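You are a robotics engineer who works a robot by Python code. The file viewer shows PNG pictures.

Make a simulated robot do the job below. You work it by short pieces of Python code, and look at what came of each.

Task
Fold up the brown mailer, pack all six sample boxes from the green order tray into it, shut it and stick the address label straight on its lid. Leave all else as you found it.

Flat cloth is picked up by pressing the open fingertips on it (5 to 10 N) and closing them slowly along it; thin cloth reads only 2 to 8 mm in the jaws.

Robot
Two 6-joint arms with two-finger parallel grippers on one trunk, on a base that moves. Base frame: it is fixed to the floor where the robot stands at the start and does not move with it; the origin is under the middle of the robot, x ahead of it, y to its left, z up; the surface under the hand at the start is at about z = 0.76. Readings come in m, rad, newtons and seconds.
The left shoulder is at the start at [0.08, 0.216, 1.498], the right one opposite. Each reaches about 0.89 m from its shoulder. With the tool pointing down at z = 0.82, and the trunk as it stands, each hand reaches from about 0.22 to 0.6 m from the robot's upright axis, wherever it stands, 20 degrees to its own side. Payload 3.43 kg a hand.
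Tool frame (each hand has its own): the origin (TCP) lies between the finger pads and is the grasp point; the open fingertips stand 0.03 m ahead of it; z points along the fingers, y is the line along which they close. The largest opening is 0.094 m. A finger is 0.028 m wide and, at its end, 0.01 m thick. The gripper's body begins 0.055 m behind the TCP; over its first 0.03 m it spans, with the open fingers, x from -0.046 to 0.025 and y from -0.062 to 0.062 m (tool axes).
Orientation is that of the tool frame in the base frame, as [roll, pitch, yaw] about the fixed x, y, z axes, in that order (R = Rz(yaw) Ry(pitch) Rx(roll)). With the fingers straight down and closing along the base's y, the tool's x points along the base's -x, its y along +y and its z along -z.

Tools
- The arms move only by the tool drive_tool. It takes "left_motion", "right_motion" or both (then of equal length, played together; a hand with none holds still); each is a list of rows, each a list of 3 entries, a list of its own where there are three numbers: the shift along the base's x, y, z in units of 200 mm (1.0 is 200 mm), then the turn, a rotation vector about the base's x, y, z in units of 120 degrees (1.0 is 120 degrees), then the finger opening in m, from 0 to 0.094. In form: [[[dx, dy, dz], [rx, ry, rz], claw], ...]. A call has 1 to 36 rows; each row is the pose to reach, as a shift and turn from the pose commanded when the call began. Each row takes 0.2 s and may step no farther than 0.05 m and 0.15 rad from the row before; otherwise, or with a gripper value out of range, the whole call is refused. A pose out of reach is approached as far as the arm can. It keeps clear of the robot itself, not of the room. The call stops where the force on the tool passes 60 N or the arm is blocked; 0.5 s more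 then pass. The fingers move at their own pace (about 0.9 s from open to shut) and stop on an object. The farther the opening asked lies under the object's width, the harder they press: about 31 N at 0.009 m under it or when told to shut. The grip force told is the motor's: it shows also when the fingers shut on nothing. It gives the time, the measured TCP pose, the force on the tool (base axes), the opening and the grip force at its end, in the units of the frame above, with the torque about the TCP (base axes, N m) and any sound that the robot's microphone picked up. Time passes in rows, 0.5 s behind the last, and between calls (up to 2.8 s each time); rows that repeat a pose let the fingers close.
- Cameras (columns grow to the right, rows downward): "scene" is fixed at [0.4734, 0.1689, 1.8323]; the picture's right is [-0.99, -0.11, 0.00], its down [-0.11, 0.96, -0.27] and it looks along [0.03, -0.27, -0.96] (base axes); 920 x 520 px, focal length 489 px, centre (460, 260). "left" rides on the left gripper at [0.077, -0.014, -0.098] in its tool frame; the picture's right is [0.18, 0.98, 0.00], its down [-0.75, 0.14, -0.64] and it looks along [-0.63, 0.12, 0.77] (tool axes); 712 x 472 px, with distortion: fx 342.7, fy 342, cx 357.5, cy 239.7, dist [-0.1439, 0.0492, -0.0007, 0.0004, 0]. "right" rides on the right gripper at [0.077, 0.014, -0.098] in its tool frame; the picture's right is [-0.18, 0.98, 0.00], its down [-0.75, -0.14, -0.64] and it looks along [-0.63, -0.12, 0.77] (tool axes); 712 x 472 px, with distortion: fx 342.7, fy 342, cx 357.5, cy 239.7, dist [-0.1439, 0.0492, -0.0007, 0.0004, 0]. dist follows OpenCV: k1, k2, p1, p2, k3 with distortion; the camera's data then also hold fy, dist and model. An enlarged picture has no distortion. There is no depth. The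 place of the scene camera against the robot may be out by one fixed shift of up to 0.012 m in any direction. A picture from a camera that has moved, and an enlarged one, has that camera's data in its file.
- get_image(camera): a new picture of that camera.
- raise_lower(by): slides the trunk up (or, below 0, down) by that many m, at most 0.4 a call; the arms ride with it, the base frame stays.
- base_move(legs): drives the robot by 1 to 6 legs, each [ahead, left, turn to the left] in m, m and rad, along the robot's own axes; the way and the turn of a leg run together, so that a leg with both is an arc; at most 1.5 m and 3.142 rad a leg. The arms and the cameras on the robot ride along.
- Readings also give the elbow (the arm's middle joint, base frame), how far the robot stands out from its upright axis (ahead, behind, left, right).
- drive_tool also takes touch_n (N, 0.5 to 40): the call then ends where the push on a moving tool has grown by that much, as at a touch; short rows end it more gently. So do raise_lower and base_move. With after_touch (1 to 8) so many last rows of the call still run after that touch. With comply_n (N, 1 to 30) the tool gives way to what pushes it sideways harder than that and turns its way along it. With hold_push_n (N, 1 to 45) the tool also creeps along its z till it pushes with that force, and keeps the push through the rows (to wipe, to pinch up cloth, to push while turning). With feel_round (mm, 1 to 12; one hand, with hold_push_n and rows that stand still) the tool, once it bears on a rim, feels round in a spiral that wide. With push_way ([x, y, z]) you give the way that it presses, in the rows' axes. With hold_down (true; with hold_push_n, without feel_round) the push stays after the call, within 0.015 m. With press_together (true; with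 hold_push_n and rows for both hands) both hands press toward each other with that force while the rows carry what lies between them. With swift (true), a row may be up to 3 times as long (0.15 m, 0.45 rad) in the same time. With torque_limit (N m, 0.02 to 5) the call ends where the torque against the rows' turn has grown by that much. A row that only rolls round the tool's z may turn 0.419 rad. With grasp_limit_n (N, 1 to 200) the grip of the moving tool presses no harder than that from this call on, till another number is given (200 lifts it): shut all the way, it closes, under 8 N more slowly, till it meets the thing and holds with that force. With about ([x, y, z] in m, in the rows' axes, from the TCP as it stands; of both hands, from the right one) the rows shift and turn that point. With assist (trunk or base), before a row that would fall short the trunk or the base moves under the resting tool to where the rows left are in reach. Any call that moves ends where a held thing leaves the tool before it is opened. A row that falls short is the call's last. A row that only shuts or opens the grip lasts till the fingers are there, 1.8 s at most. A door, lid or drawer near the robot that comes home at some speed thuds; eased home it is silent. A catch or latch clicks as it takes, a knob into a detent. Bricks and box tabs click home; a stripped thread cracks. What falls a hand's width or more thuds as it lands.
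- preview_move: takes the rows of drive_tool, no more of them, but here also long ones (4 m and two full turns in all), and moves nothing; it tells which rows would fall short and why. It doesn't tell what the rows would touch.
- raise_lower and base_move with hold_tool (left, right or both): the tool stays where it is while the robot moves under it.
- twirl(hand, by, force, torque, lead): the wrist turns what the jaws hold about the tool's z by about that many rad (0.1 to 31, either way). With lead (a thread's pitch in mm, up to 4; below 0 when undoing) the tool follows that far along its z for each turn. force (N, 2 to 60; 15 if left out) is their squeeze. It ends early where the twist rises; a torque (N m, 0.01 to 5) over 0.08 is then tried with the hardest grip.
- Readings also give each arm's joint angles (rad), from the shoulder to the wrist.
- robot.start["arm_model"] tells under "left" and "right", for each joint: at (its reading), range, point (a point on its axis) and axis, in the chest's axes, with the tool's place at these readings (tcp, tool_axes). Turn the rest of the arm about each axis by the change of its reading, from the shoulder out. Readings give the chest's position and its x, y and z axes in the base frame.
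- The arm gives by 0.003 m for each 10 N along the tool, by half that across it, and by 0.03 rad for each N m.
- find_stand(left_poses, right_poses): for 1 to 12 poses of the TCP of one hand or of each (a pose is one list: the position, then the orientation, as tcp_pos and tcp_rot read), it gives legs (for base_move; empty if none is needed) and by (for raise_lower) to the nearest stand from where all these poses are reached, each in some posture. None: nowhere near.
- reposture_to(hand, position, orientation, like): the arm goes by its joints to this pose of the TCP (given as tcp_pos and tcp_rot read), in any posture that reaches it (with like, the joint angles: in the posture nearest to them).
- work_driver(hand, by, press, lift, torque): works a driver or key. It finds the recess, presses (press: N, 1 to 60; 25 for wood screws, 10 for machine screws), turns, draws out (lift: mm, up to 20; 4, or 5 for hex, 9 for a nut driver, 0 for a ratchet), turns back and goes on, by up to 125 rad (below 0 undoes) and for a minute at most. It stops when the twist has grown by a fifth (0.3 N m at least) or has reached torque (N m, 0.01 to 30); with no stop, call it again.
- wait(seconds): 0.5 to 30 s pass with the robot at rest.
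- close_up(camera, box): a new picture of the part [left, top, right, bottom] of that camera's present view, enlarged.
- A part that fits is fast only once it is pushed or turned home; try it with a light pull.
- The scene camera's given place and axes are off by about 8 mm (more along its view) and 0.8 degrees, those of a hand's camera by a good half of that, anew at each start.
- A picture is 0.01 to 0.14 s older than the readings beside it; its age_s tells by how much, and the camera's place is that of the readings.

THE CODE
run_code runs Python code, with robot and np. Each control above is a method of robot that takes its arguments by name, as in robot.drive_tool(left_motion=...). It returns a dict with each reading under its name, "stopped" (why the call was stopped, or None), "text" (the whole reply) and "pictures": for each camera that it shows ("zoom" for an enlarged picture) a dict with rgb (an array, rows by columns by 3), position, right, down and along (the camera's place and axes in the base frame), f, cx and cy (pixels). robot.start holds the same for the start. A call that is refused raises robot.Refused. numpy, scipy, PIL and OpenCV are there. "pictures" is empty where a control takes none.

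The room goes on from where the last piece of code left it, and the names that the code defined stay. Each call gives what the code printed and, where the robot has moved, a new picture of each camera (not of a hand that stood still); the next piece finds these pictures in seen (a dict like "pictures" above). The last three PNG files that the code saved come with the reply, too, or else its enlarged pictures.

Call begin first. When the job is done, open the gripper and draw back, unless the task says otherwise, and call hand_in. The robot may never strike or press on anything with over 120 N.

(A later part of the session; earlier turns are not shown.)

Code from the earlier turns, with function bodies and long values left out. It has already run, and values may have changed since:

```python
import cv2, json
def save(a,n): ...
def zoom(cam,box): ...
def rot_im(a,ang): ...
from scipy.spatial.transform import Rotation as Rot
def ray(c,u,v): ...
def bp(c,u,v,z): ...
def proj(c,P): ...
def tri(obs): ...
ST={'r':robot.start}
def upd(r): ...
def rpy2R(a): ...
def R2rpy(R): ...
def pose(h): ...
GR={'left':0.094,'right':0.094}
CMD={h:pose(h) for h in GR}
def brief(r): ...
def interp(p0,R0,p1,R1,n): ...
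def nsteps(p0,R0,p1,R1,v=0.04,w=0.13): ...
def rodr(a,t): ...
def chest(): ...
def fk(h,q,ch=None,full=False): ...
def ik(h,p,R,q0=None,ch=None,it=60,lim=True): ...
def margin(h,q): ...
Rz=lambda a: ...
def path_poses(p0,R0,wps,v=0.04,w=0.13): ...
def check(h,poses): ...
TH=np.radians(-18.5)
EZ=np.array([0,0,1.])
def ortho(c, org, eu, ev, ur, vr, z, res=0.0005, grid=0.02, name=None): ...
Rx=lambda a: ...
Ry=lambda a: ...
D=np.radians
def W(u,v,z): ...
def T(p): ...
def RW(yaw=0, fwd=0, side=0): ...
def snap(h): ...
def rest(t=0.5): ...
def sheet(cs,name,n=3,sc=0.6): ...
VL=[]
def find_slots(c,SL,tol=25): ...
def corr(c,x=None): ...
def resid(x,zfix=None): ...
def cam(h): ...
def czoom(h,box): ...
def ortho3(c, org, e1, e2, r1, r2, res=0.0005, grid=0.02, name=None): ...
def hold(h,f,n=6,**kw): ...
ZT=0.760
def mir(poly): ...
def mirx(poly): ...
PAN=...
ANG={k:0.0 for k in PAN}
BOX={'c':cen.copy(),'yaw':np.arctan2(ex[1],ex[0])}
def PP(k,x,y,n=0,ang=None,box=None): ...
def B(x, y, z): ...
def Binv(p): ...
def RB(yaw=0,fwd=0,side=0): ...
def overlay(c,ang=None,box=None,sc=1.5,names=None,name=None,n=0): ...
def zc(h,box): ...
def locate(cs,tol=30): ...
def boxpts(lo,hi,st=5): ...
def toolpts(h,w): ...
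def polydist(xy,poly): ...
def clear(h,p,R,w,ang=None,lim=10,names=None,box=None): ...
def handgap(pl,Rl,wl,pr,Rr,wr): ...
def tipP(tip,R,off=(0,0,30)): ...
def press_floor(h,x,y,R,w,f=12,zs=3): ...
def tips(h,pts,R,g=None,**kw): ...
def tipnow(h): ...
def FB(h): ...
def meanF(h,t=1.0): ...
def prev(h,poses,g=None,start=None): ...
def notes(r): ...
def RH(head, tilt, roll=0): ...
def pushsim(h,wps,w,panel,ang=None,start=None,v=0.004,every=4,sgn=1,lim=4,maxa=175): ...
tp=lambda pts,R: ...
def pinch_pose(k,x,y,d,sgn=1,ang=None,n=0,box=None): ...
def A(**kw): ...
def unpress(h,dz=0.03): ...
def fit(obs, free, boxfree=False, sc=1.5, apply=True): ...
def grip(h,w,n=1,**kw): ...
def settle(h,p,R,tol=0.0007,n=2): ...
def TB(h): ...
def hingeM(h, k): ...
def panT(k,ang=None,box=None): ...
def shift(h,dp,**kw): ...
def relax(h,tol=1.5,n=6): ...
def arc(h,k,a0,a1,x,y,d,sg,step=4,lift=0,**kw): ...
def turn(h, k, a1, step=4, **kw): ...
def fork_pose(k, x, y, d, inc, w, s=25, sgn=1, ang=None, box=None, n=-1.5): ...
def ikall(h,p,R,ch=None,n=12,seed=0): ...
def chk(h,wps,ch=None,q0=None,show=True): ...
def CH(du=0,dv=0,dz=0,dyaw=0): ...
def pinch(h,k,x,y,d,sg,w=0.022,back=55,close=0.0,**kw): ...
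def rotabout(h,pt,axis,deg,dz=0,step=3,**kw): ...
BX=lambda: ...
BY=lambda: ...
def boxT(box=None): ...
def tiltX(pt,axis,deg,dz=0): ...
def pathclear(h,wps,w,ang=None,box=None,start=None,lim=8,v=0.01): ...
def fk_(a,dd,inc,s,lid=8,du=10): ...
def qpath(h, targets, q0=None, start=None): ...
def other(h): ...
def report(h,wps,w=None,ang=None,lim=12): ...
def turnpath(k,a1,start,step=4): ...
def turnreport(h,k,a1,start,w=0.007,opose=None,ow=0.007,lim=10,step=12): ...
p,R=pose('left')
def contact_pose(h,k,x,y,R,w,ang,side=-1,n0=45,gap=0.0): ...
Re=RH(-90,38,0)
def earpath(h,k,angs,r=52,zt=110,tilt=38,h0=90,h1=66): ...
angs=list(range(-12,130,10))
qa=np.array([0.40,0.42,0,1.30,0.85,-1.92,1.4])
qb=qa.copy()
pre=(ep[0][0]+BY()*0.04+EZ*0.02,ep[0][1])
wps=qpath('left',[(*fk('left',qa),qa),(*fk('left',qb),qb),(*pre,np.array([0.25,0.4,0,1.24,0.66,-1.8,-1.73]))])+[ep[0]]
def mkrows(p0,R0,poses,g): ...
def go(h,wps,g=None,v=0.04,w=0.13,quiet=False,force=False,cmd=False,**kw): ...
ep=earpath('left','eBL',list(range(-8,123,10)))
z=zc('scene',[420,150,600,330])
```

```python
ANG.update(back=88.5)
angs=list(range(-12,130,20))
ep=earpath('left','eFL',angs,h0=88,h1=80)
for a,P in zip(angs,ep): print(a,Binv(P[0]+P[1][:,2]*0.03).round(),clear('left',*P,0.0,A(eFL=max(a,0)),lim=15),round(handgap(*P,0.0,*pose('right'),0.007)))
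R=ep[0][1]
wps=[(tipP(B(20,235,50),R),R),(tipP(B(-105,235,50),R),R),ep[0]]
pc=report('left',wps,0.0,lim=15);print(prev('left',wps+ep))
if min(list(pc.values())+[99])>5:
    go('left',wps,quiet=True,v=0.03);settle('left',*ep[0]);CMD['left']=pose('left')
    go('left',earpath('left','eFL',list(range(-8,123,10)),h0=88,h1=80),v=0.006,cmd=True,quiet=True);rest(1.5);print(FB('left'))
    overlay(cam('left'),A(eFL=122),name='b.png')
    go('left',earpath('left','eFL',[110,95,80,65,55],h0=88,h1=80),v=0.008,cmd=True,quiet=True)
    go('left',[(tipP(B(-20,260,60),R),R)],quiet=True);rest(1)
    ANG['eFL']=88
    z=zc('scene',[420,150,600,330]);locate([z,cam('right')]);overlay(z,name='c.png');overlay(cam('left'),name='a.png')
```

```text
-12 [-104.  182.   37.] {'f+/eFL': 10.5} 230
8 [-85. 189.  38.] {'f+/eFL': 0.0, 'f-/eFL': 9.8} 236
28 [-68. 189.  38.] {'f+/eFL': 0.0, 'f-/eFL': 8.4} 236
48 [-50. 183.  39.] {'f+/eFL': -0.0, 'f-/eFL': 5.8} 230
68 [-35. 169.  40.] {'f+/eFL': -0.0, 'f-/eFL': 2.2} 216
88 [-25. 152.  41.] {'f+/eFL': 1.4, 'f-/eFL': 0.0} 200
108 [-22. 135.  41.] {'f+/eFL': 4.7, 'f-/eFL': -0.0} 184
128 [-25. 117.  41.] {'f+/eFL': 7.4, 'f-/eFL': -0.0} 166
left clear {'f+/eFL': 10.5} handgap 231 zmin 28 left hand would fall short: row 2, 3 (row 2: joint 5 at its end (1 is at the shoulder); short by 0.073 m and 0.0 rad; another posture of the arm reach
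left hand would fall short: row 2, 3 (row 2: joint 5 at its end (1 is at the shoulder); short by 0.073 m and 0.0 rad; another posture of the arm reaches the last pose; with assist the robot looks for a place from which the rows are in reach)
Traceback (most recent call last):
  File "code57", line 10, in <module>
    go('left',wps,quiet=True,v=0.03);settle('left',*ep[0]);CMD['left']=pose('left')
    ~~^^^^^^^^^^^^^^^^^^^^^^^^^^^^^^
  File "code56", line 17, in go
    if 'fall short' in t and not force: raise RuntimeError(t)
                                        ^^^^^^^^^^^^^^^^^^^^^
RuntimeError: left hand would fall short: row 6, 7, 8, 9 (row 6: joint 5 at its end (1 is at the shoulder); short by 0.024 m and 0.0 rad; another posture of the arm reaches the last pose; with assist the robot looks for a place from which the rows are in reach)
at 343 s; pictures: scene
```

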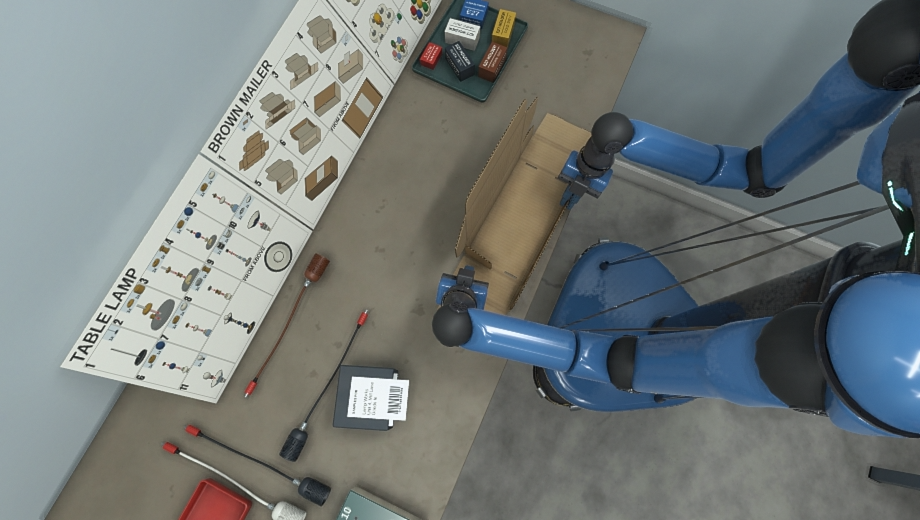

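```python
def trunk(by):
    r=upd(robot.raise_lower(by=by,hold_tool='both'));notes(r);rest(0.8)
    for h in GR: CMD[h]=pose(h)
    print('chest',T(ST['r']['chest position']))
grip('right',0.024);trunk(0.09)
P=pinch_pose('front',-105,-70,15,-1);settle('right',*P);grip('right',0.0);rest(0.6);CMD['right']=pose('right');print(FB('right'))
kw=dict(h0=88,h1=84,tilt=28)
ep=earpath('left','eFL',angs,**kw)
R=ep[0][1]
wps=[(tipP(B(20,232,45),R),R),(tipP(B(-105,232,42),R),R),ep[0]]
pc=report('left',wps,0.0,lim=15);print(prev('left',wps+ep))
print([clear('left',*P,0.0,A(eFL=max(a,0)),lim=10) for a,P in zip(angs,ep)][-2:],handgap(*ep[-1],0,*pose('right'),0.007))
go('left',wps,quiet=True,v=0.03);settle('left',*ep[0]);CMD['left']=pose('left')
go('left',earpath('left','eFL',list(range(-8,123,10)),**kw),v=0.006,cmd=True,quiet=True);rest(1.5);print(FB('left'))
overlay(cam('left'),A(eFL=122),name='b.png')
go('left',earpath('left','eFL',[110,95,80,65,55],**kw),v=0.008,cmd=True,quiet=True)
go('left',[(tipP(B(0,280,70),R),R)],quiet=True);rest(1)
ANG['eFL']=88
z=zc('scene',[420,150,600,330]);locate([z,cam('right')]);overlay(z,name='c.png');overlay(cam('left'),name='a.png');
```

```text
chest [-0.0061 -0.0985  1.4085]
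[0.0718 0.3845 0.14  ]
left clear {'f+/eFL': 10.3, 'f-/eFL': 14.5} handgap 226 zmin 30 every row is in reach
every row is in reach
[{'f+/eFL': 4.1, 'f-/eFL': -0.0}, {'f+/eFL': 6.9, 'f-/eFL': 0.0}] 161.3105913284718
[-0.1928  0.8817 -0.08  ]
too few [('RB', array([ 0.3638, -0.3771,  0.763 ]))]
at 365 s; pictures: scene, left, b.png, c.png, a.png
```

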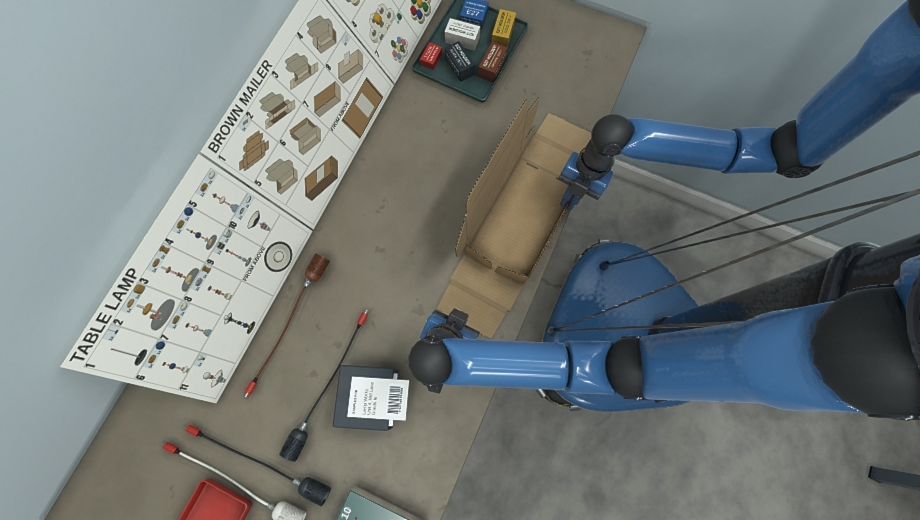

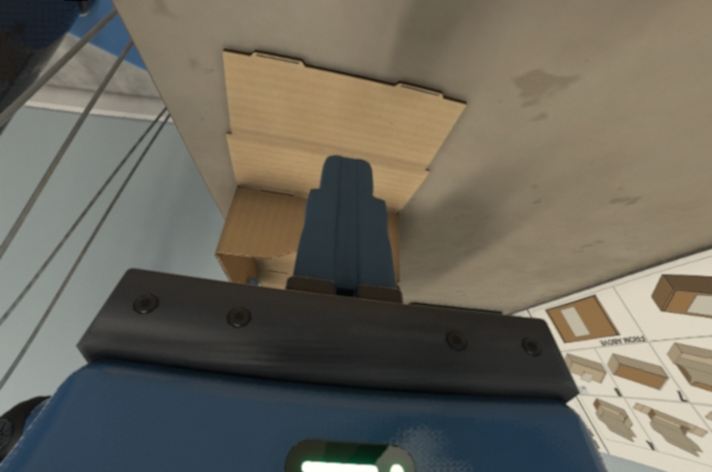

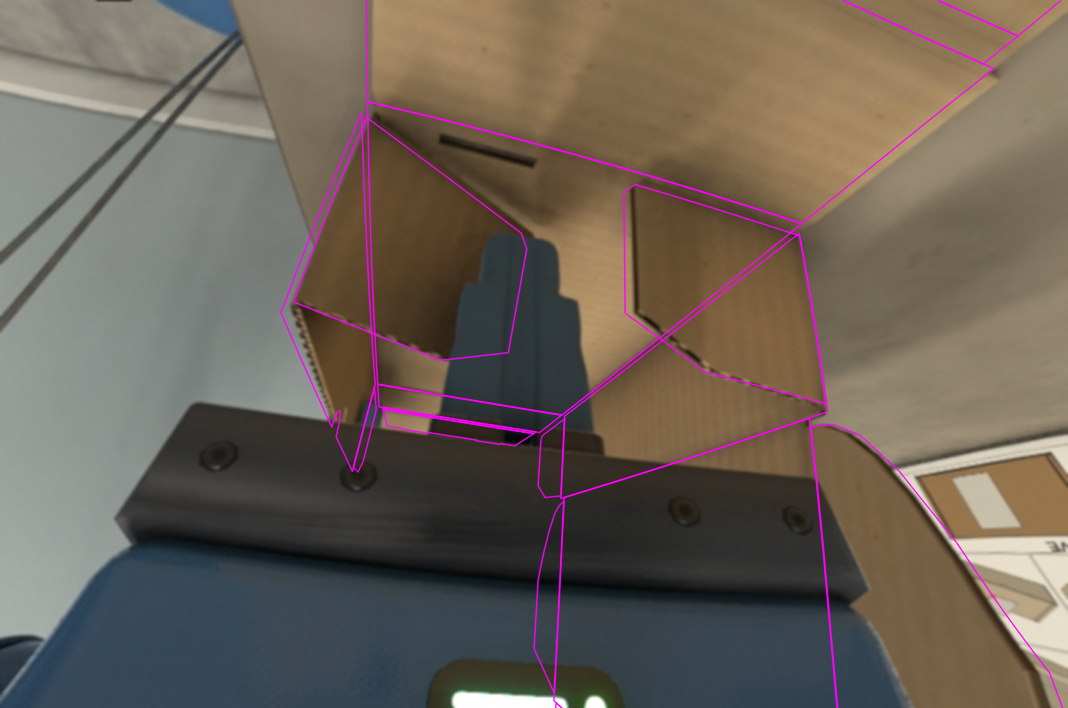

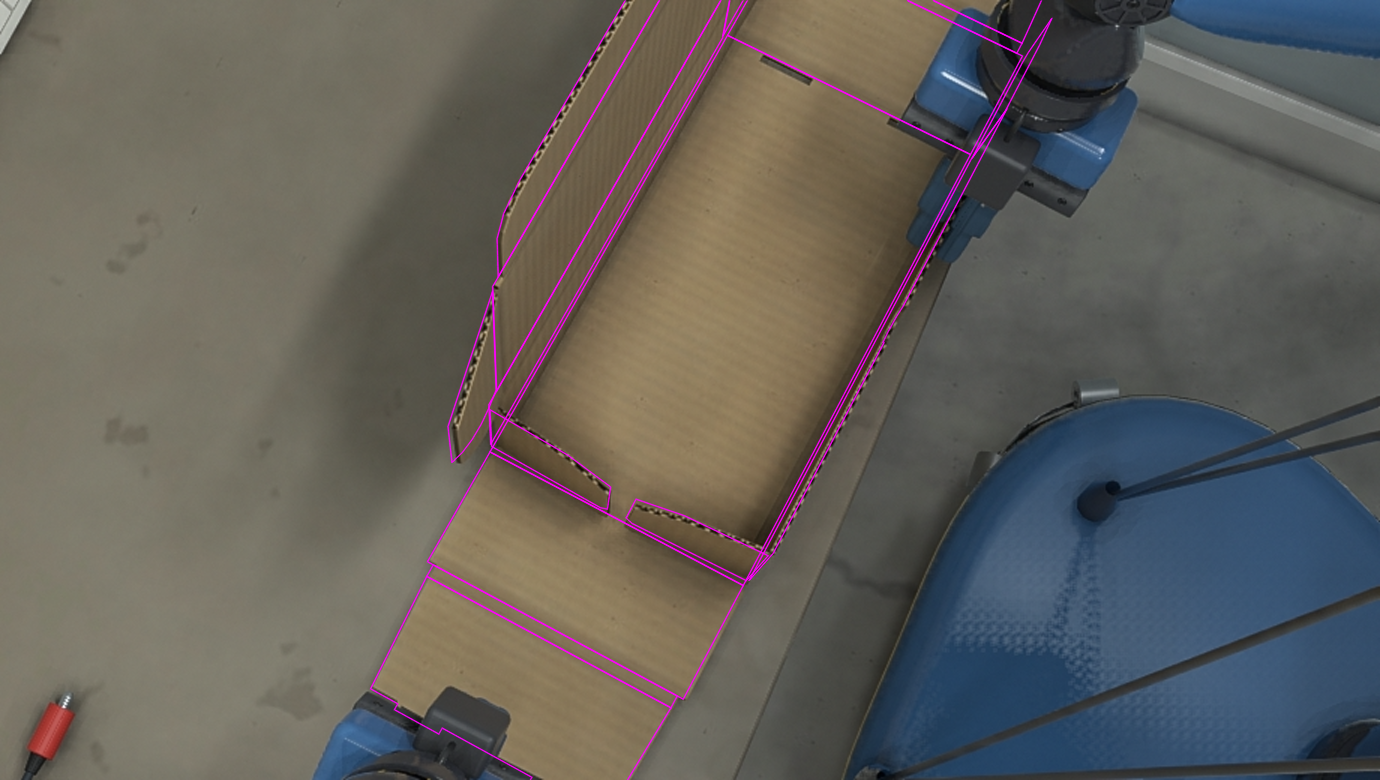

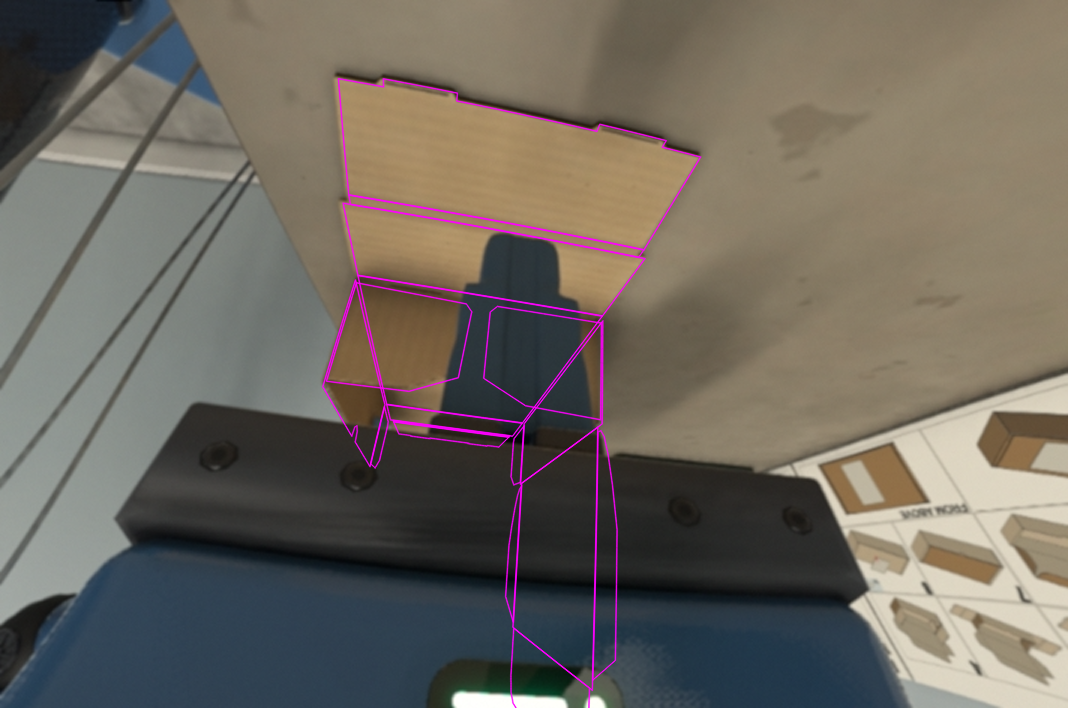

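```python
ANG.update(dustL=10)
P=pinch_pose('dustL',228,158,-112,-1);pre=(P[0]-P[1][:,2]*0.055,P[1])
wps=qpath('left',[pre]);report('left',wps,0.03,lim=15)
turnreport('left','dustL',-16,P)
go('left',wps,g=0.03,quiet=True)
overlay(cam('left'),name='a.png');
```

```text
left clear {} handgap 266 zmin 71 every row is in reach
1 {} 233
-7 {} 236
-16 {} 239
every row is in reach
at 367 s; pictures: scene, left, a.png
```

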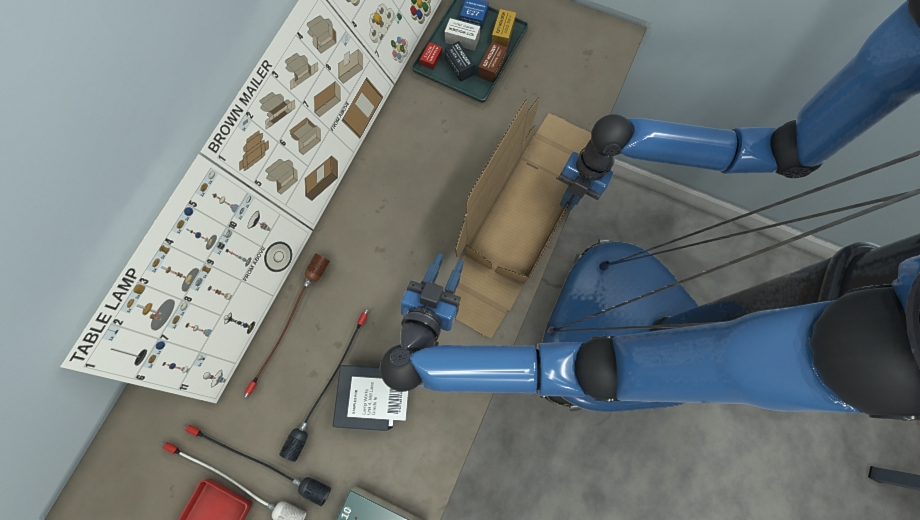

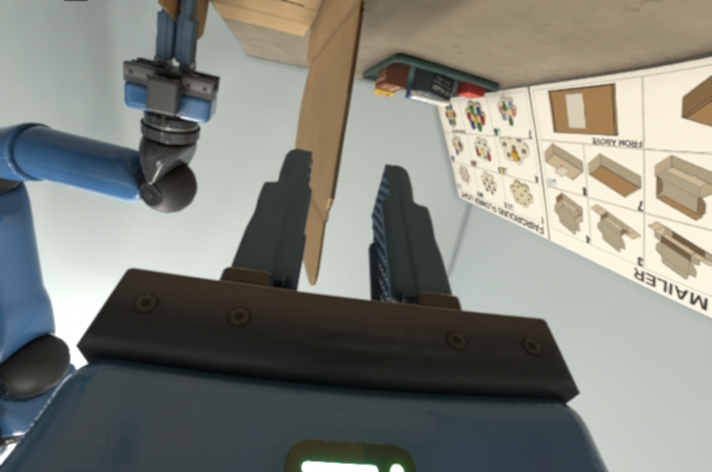

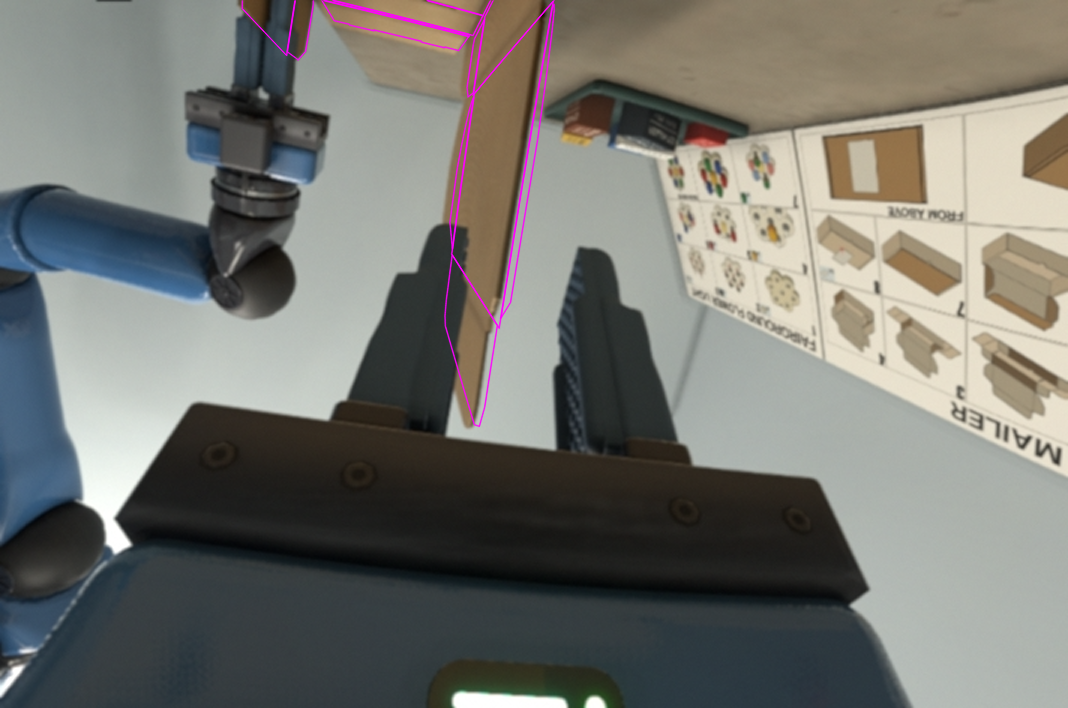

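```python
ANG.update(back=89.3)
pinch('left','dustL',228,158,-112,-1,w=0.03)
turn('left','dustL',-18,step=3);rest(1)
turn('left','dustL',-4,step=3)
grip('left',0.03);rest(1)
p,R=pose('left');go('left',[(p-R[:,2]*0.06,R)],v=0.015,quiet=True);rest(1)
overlay(cam('left'),name='a.png');z=zc('scene',[420,150,600,330]);overlay(z,name='c.png');
```

```text
pinched w 0.0063 F [-0.1  0.3  0.3] [ 66.3 184.5 165.9] [ 68.3 185.2 167.3]
dustL -18 F [-0.1 -0.  -0.2] T [-0.06 -0.04  0.07] M 0.07 w 0.0064
dustL -4 F [ 0.1 -0.   0.4] T [-0.08  0.01  0.02] M 0.01 w 0.0062
at 382 s; pictures: scene, left, a.png, c.png
```

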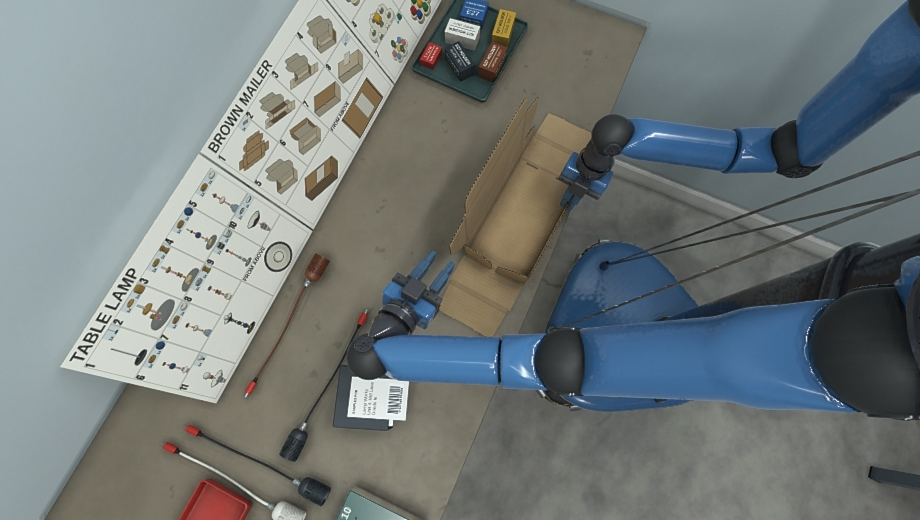

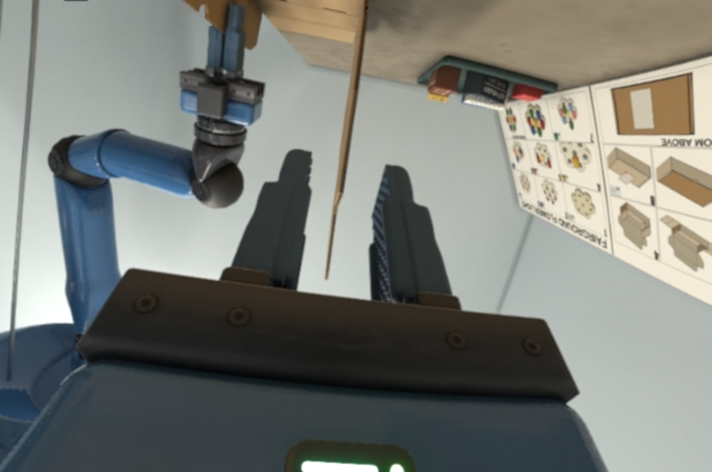

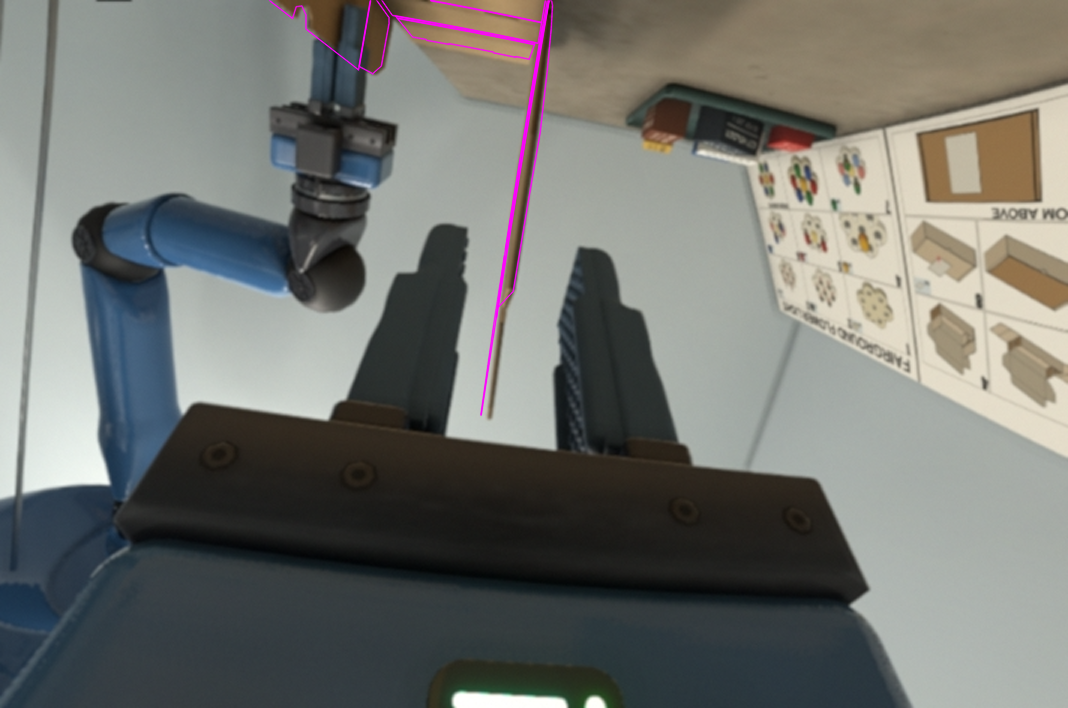

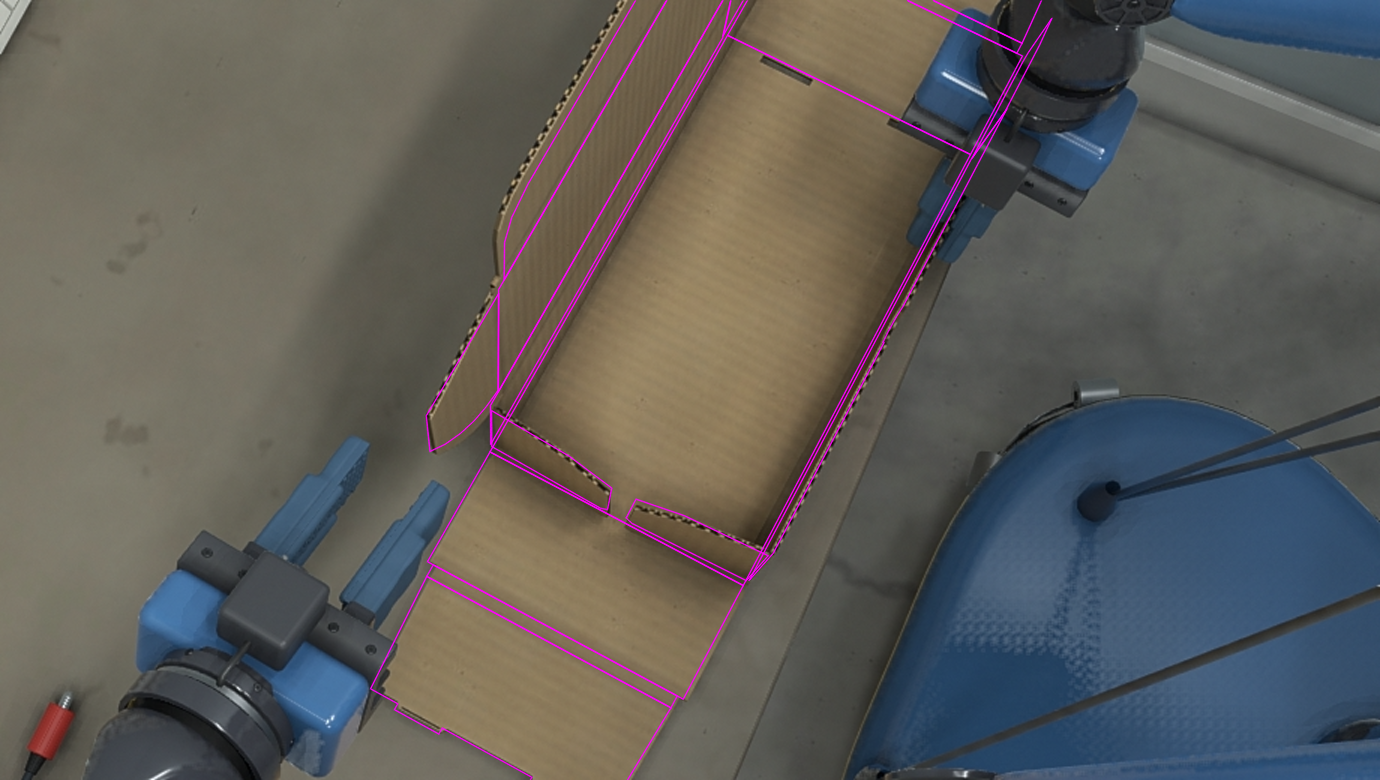

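```python
cs=[corr(VL[i]) for i in (0,1,7)]
def crop(c,P,half=90,sc=4):
    uv=proj(c,P)[0];x0,y0=int(uv[0]-half),int(uv[1]-half);x0=max(0,min(x0,c['rgb'].shape[1]-2*half));y0=max(0,min(y0,c['rgb'].shape[0]-2*half))
    d=dict(c);d['rgb']=cv2.resize(c['rgb'][y0:y0+2*half,x0:x0+2*half],None,fx=sc,fy=sc,interpolation=cv2.INTER_CUBIC)
    d['f']=c['f']*sc;d['fy']=c.get('fy',c['f'])*sc;d['cx']=(c['cx']-x0)*sc;d['cy']=(c['cy']-y0)*sc;return d
LC=W(0.55,0.38,0.82)
cc=[crop(c,LC) for c in cs[:2]]
save(np.hstack([c['rgb'] for c in cc]),'a.png')
ZL=corr(dict(robot.start['pictures']['scene'],hand='scene'));ZL=crop(ZL,LC,60,6);save(ZL['rgb'],'b.png')
```

```text
at 382 s; pictures: a.png, b.png
```

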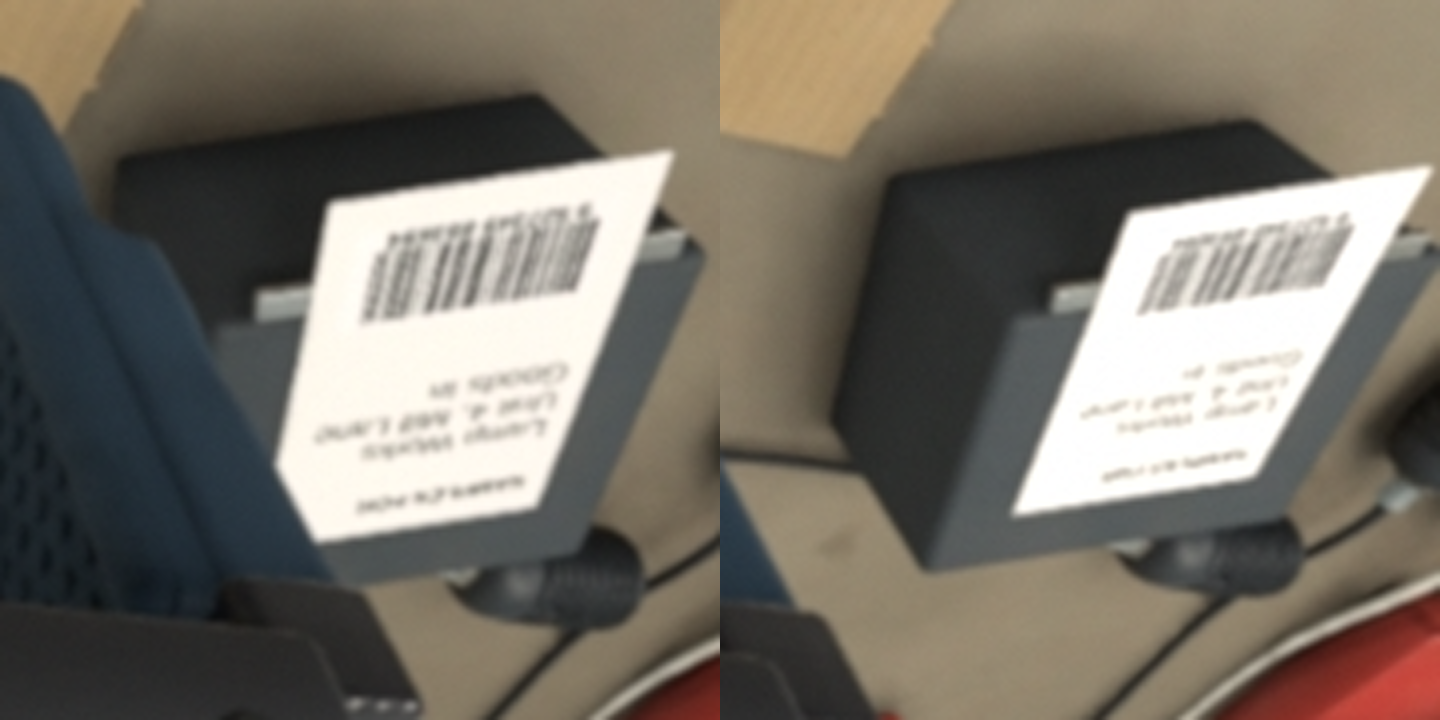

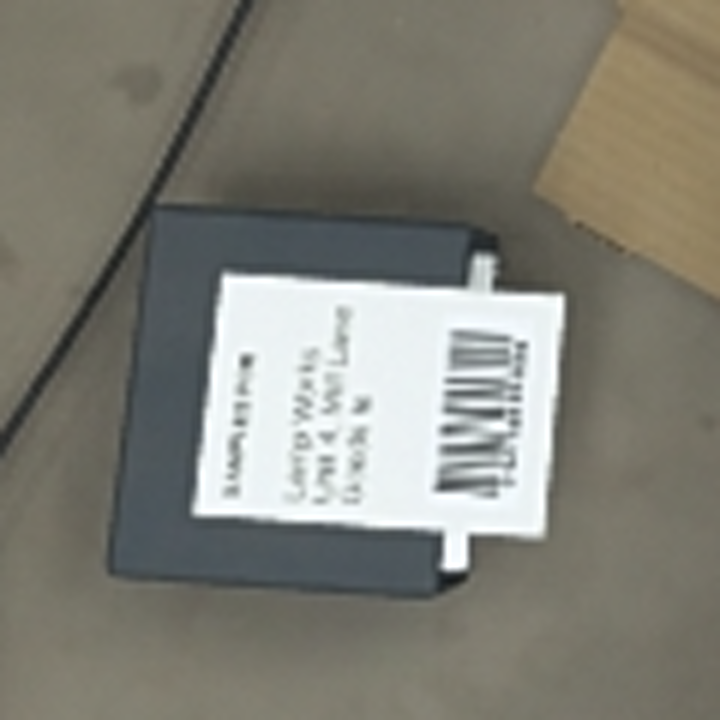

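```python
LAB={}
for n,obs in dict(nr=[(cc[0],328,203),(cc[1],1128-720,212),(ZL,565,294)],nl=[(cc[0],674,150),(cc[1],1435-720,166),(ZL,545,538)],fl=[(cc[0],536,507),(cc[1],1255-720,477),(ZL,193,514)],fr=[(cc[1],1012-720,517),(ZL,222,273)],
  dnr=[(cc[0],218,328),(cc[1],1012-720,317),(ZL,470,226)],dfr=[(cc[1],925-720,572),(ZL,152,205)],dfl=[(cc[0],583,550),(ZL,108,574)],dnl=[(cc[0],706,252),(ZL,436,598)]).items():
    p,e=tri(obs);LAB[n]=p;print(n,T(p),np.round(e,4))
```

```text
nr [0.4976 0.3304 0.8343] [0.0013 0.0018 0.0006]
nl [0.4687 0.4017 0.835 ] [0.0012 0.0015 0.0003]
fl [0.5754 0.4442 0.8357] [0.0012 0.0017 0.0005]
fr [0.6038 0.3734 0.8347] [0.0006 0.0006]
dnr [0.5365 0.3246 0.8315] [0.0016 0.002  0.0009]
dfr [0.6359 0.3645 0.8311] [0.0013 0.0013]
dfl [0.5914 0.4724 0.8356] [0.0004 0.0004]
dnl [0.4931 0.4333 0.8332] [0.0005 0.0005]
at 382 s; pictures: none, as the robot has not moved
```

```python
ANG.update(dustL=-2,back=88.8,eBL=88,eFL=87,front=88)
def movebox(h,c,yaw,lift=0.0005,v=0.008):
    M0=boxT();b={'c':np.array(c),'yaw':yaw};M=boxT(b)@np.linalg.inv(M0);p,R=CMD[h]
    p1=M[:3,:3]@p+M[:3,3];R1=M[:3,:3]@R
    go(h,[(p+[0,0,lift],R),(p1+[0,0,lift],R1),(p1,R1)],v=v,w=0.03,cmd=True,quiet=True);BOX.update(b);rest(0.6);print('moved',FB(h).round(1))
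RS=lambda t,sy=1:RB(0,0,-t*sy)
R=RS(45)
wps=qpath('left',[(tipP(B(0,290,120),R),R)]);report('left',wps,0.0,lim=15)
go('left',wps,g=0.0,quiet=True)
CMD['right']=pose('right')
movebox('right',W(0.44,-0.148,ZT),TH+D(0.0))
z=zc('scene',[420,100,620,330]);overlay(z,name='a.png');overlay(cam('left'),name='b.png');overlay(cam('right'),name='c.png');
```

```text
left clear {} handgap 290 zmin 113 every row is in reach
moved [-0.3 -0.   0.4]
at 389 s; pictures: scene, right, left, a.png, b.png, c.png
```

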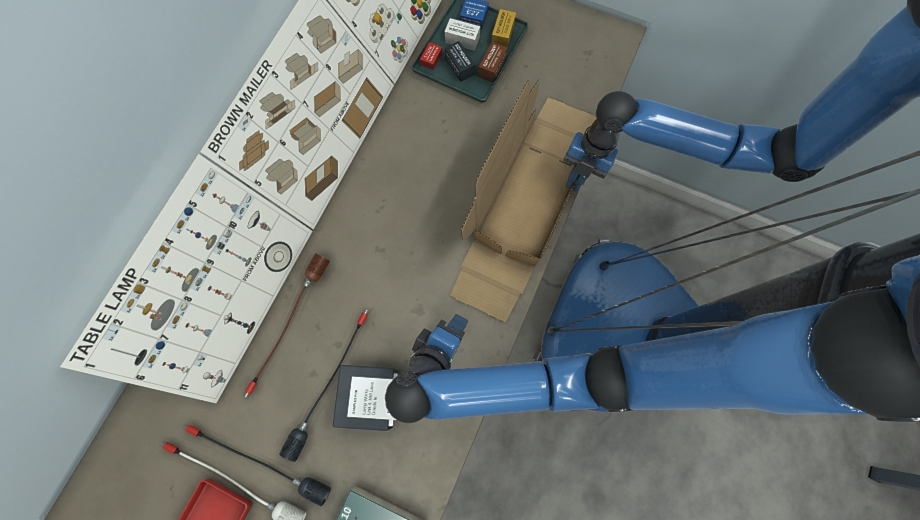

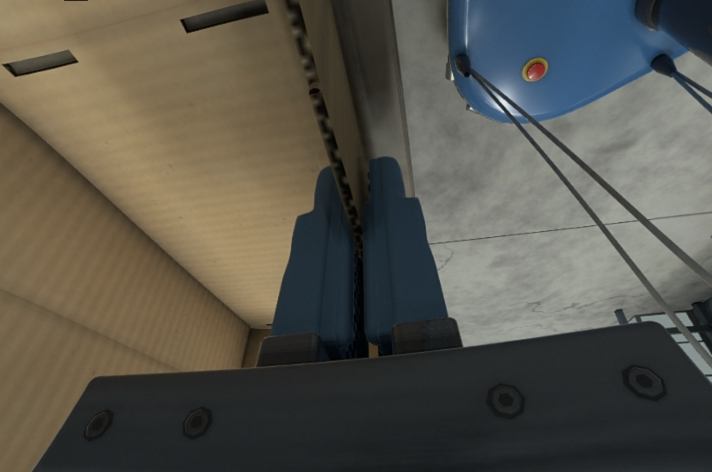

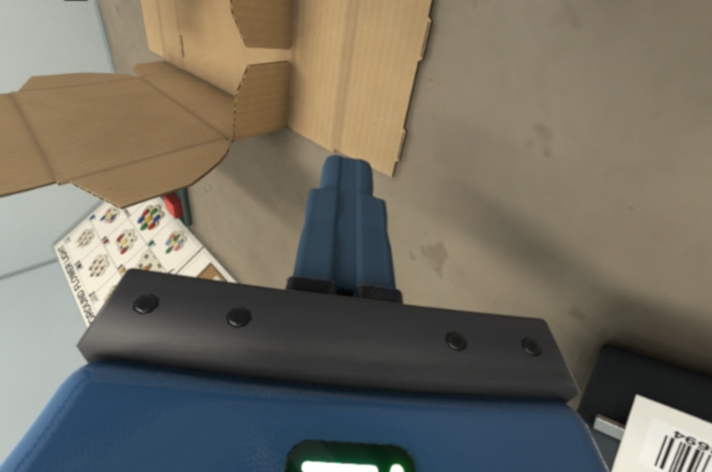

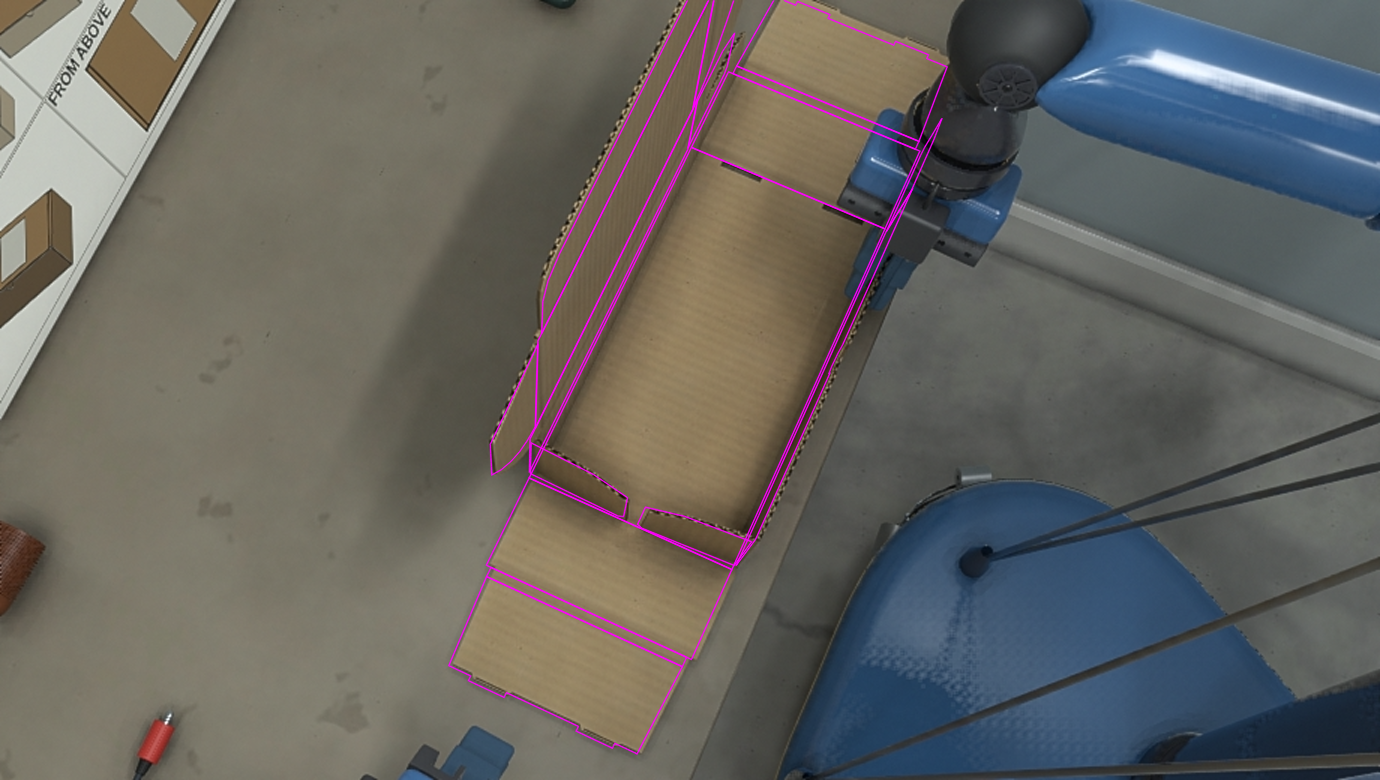

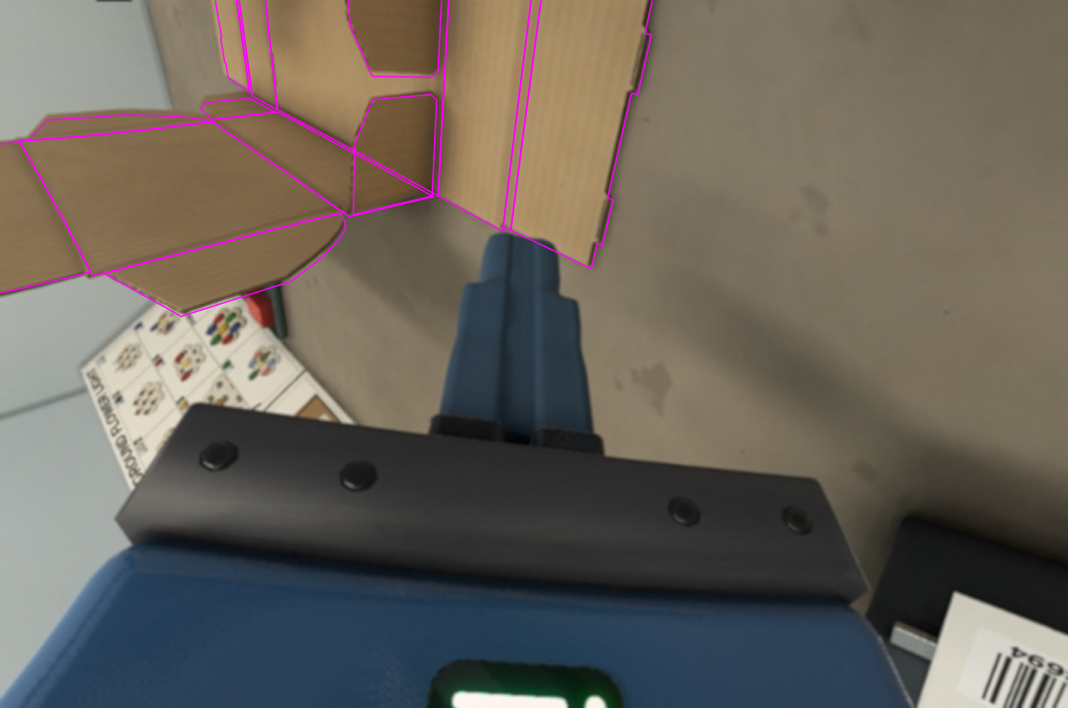

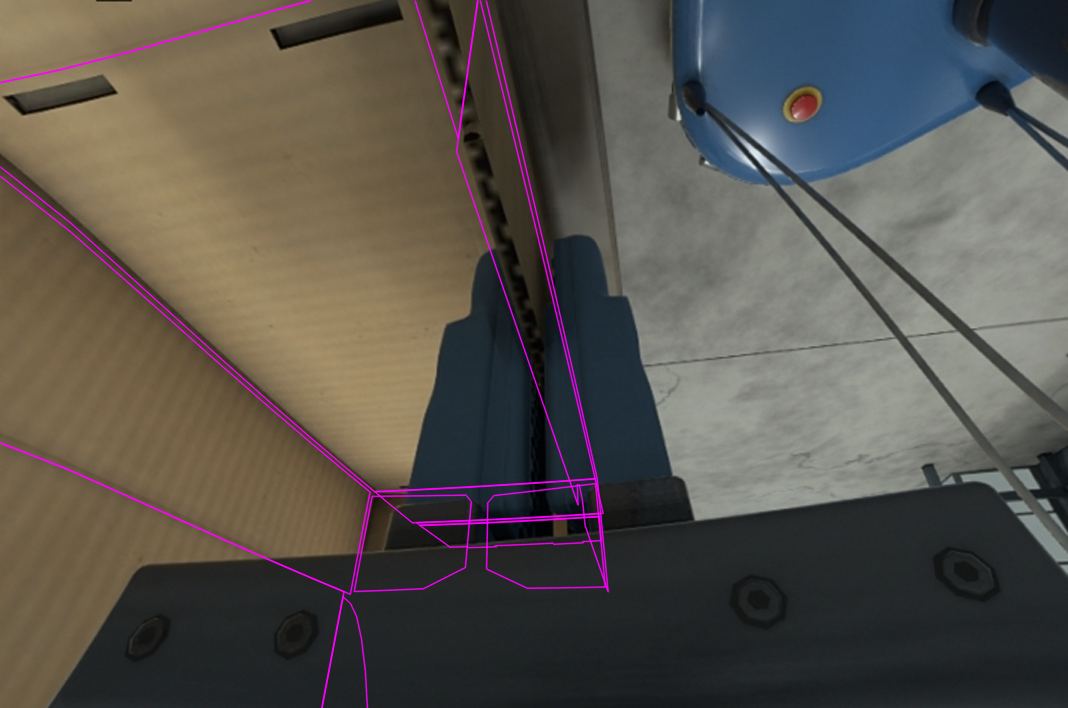

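```python
def obstgap(h,p,R,w):
    P=np.vstack(list(toolpts(h,w).values()))@R.T+p
    e1=LAB['fr']-LAB['nr'];e1[2]=0;e1/=np.linalg.norm(e1);e2=np.cross(EZ,e1)
    L=np.c_[(P-LAB['nr'])@e1,(P-LAB['nr'])@e2,P[:,2]]
    lo=np.array([0,-0.021,0.76]);hi=np.array([0.135,0.098,0.836])
    return np.linalg.norm(np.maximum(0,np.maximum(lo-L,L-hi)),axis=1).min()*1000
def sideA(S,side,phi): return A(**{'side'+S:side,'strip'+S:phi/2,'in'+S:phi/2})
def raise_pose(h,S,side,phi,tau,rr=48,x=-3):
    sy=1 if S=='L' else -1
    return contact_pose(h,'in'+S,x,sy*(213.5+rr),RS(tau,sy),0.0,sideA(S,side,phi))
def epose(S,EY,Ez,tau,w,x=-3):
    # inner finger's pad edge at |Y|=EY, height Ez
    sy=1 if S=='L' else -1;R=RS(tau,sy);yo=R[:,1]*sy
    return B(x,sy*EY,Ez)-R[:,2]*0.03+yo*w/2,R
def roll_pose(h,S,phi,tau,w,EY=None,rr=None,side=90,x=-3):
    sy=1 if S=='L' else -1;ang=sideA(S,side,phi);k='in'+S;M=panT(k,ang);nv=M[:3,2]
    if EY is None:
        c=Binv(PP(k,x,sy*(213.5+rr),0,ang));p,R=epose(S,abs(c[1]),c[2],tau,w,x);dirv=nv
    else:
        p,R=epose(S,EY,60,tau,w,x);dirv=-EZ
    pts=toolpts(h,w)['f-' if sy>0 else 'f+'];pts=pts[pts[:,2]>0.02]@R.T+p
    n=((pts-M[:3,3])@nv).max()
    return p+dirv*(-0.0015-n)/(dirv@nv),R
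S='L';h='left'
seq1=[(20,2,48),(28,6,48),(36,8,46),(44,10,43),(52,10,40),(60,10,37),(68,10,34),(76,10,31),(84,10,28),(90,12,25)]
for s_ in seq1:
    P=raise_pose(h,S,*s_);print(s_,Binv(P[0]+P[1][:,2]*0.03).round(),clear(h,*P,0,sideA(S,*s_[:2]),lim=12),round(obstgap(h,*P,0)))
for phi,tau,w,EY,rr in [(12,25,0.044,None,50),(30,24,0.044,None,48),(50,22,0.044,None,45),(70,21,0.044,None,39),(90,20,0.044,101.7,None),(105,14,0.044,100.3,None),(120,7,0.044,99.3,None),(138,0,0.044,99,None)]:
    P=roll_pose(h,S,phi,tau,w,EY,rr);print(phi,Binv(P[0]+P[1][:,2]*0.03).round(),clear(h,*P,w,sideA(S,90,phi),lim=12),round(handgap(*P,w,*pose('right'),0.007)),[q.round(2) for q in ikall(h,*P,n=5)][:1])
R=RS(48);pin=(tipP(B(-3,268,16),R),R);pout=(tipP(B(-3,305,16),R),R)
bt=dict(BOX,X=tiltX([0,-282,0],[1,0,0],4.7))
print(clear(h,*pin,0,box=bt),clear(h,*pout,0,box=bt),obstgap(h,*pout,0),prev(h,[(pout[0]+[0,0,0.08],R),pout,pin]+[raise_pose(h,S,*s_) for s_ in seq1]))
```

```text
(20, 2, 48) [ -3. 261.  29.] {'f+/inL': 9.7, 'f-/inL': 0.0} 74
(28, 6, 48) [ -3. 253.  53.] {'f+/inL': 9.9, 'f-/inL': -0.0} 88
(36, 8, 46) [ -3. 242.  71.] {'f+/inL': 10.0, 'f-/inL': 0.0} 108
(44, 10, 43) [ -3. 231.  87.] {'f+/inL': 9.9, 'f-/inL': 0.0} 132
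(52, 10, 40) [ -3. 218.  99.] {'f+/inL': 9.8, 'f-/inL': 0.0} 155
(60, 10, 37) [ -3. 204. 109.] {'f+/inL': 9.6, 'f-/inL': -0.0} 179
(68, 10, 34) [ -3. 188. 117.] {'f+/inL': 9.3, 'f-/inL': 0.0} 202
(76, 10, 31) [ -3. 171. 123.] {'f+/inL': 8.9, 'f-/inL': 0.0} 225
(84, 10, 28) [ -3. 154. 126.] {'f+/inL': 8.5, 'f-/inL': 0.0} 247
(90, 12, 25) [ -3. 139. 127.] {'f+/inL': 8.0, 'f-/inL': -0.0} 266
12 [ -3. 158. 120.] {'f-/inL': 0.0} 180 [array([-0.03,  0.03,  0.  ,  1.79,  0.45, -1.79,  0.13])]
30 [ -3. 140. 115.] {'f-/inL': -0.0} 162 [array([-0.09,  0.03,  0.  ,  1.78,  0.43, -1.76,  0.18])]
50 [ -3. 125. 103.] {'f-/inL': -0.0} 148 [array([-0.15,  0.04,  0.  ,  1.75,  0.38, -1.72,  0.21])]
70 [ -3. 119.  85.] {'f+/sideL': 5.3, 'f+/stripL': 1.7, 'f+/inL': 5.0, 'f-/inL': 0.0} 146 [array([-0.18,  0.04,  0.  ,  1.7 ,  0.36, -1.67,  0.22])]
90 [ -3. 122.  71.] {'f+/eBL': 7.8, 'f+/eFL': 4.7, 'f+/sideL': 1.5, 'f+/stripL': 5.6, 'f-/inL': -0.0} 151 [array([-0.18,  0.04,  0.  ,  1.66,  0.34, -1.63,  0.2 ])]
105 [ -3. 122.  64.] {'f+/eBL': 3.9, 'f+/eFL': 1.8, 'f+/sideL': 1.5, 'f+/stripL': 6.2, 'f-/inL': -0.0} 146 [array([-0.24,  0.05,  0.  ,  1.64,  0.24, -1.64,  0.26])]
120 [ -3. 121.  56.] {'f+/eBL': 2.6, 'f+/eFL': 1.4, 'f+/sideL': 1.5, 'f+/stripL': 5.6, 'f-/inL': -0.0} 132 [array([-0.32,  0.07,  0.  ,  1.61,  0.12, -1.65,  0.32])]
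138 [ -3. 121.  41.] {'f+/eBL': 2.6, 'f+/eFL': 1.4, 'f+/sideL': 1.5, 'f+/stripL': 3.7, 'f+/inL': 11.2, 'f-/inL': 0.0} 121 [array([-0.39,  0.1 ,  0.  ,  1.54,  0.  , -1.64,  0.38])]
{'f+/table': 8.6, 'f-/inL': 3.1} {'f+/table': 8.6} 42.67599350474519 every row is in reach
at 389 s; pictures: scene
```

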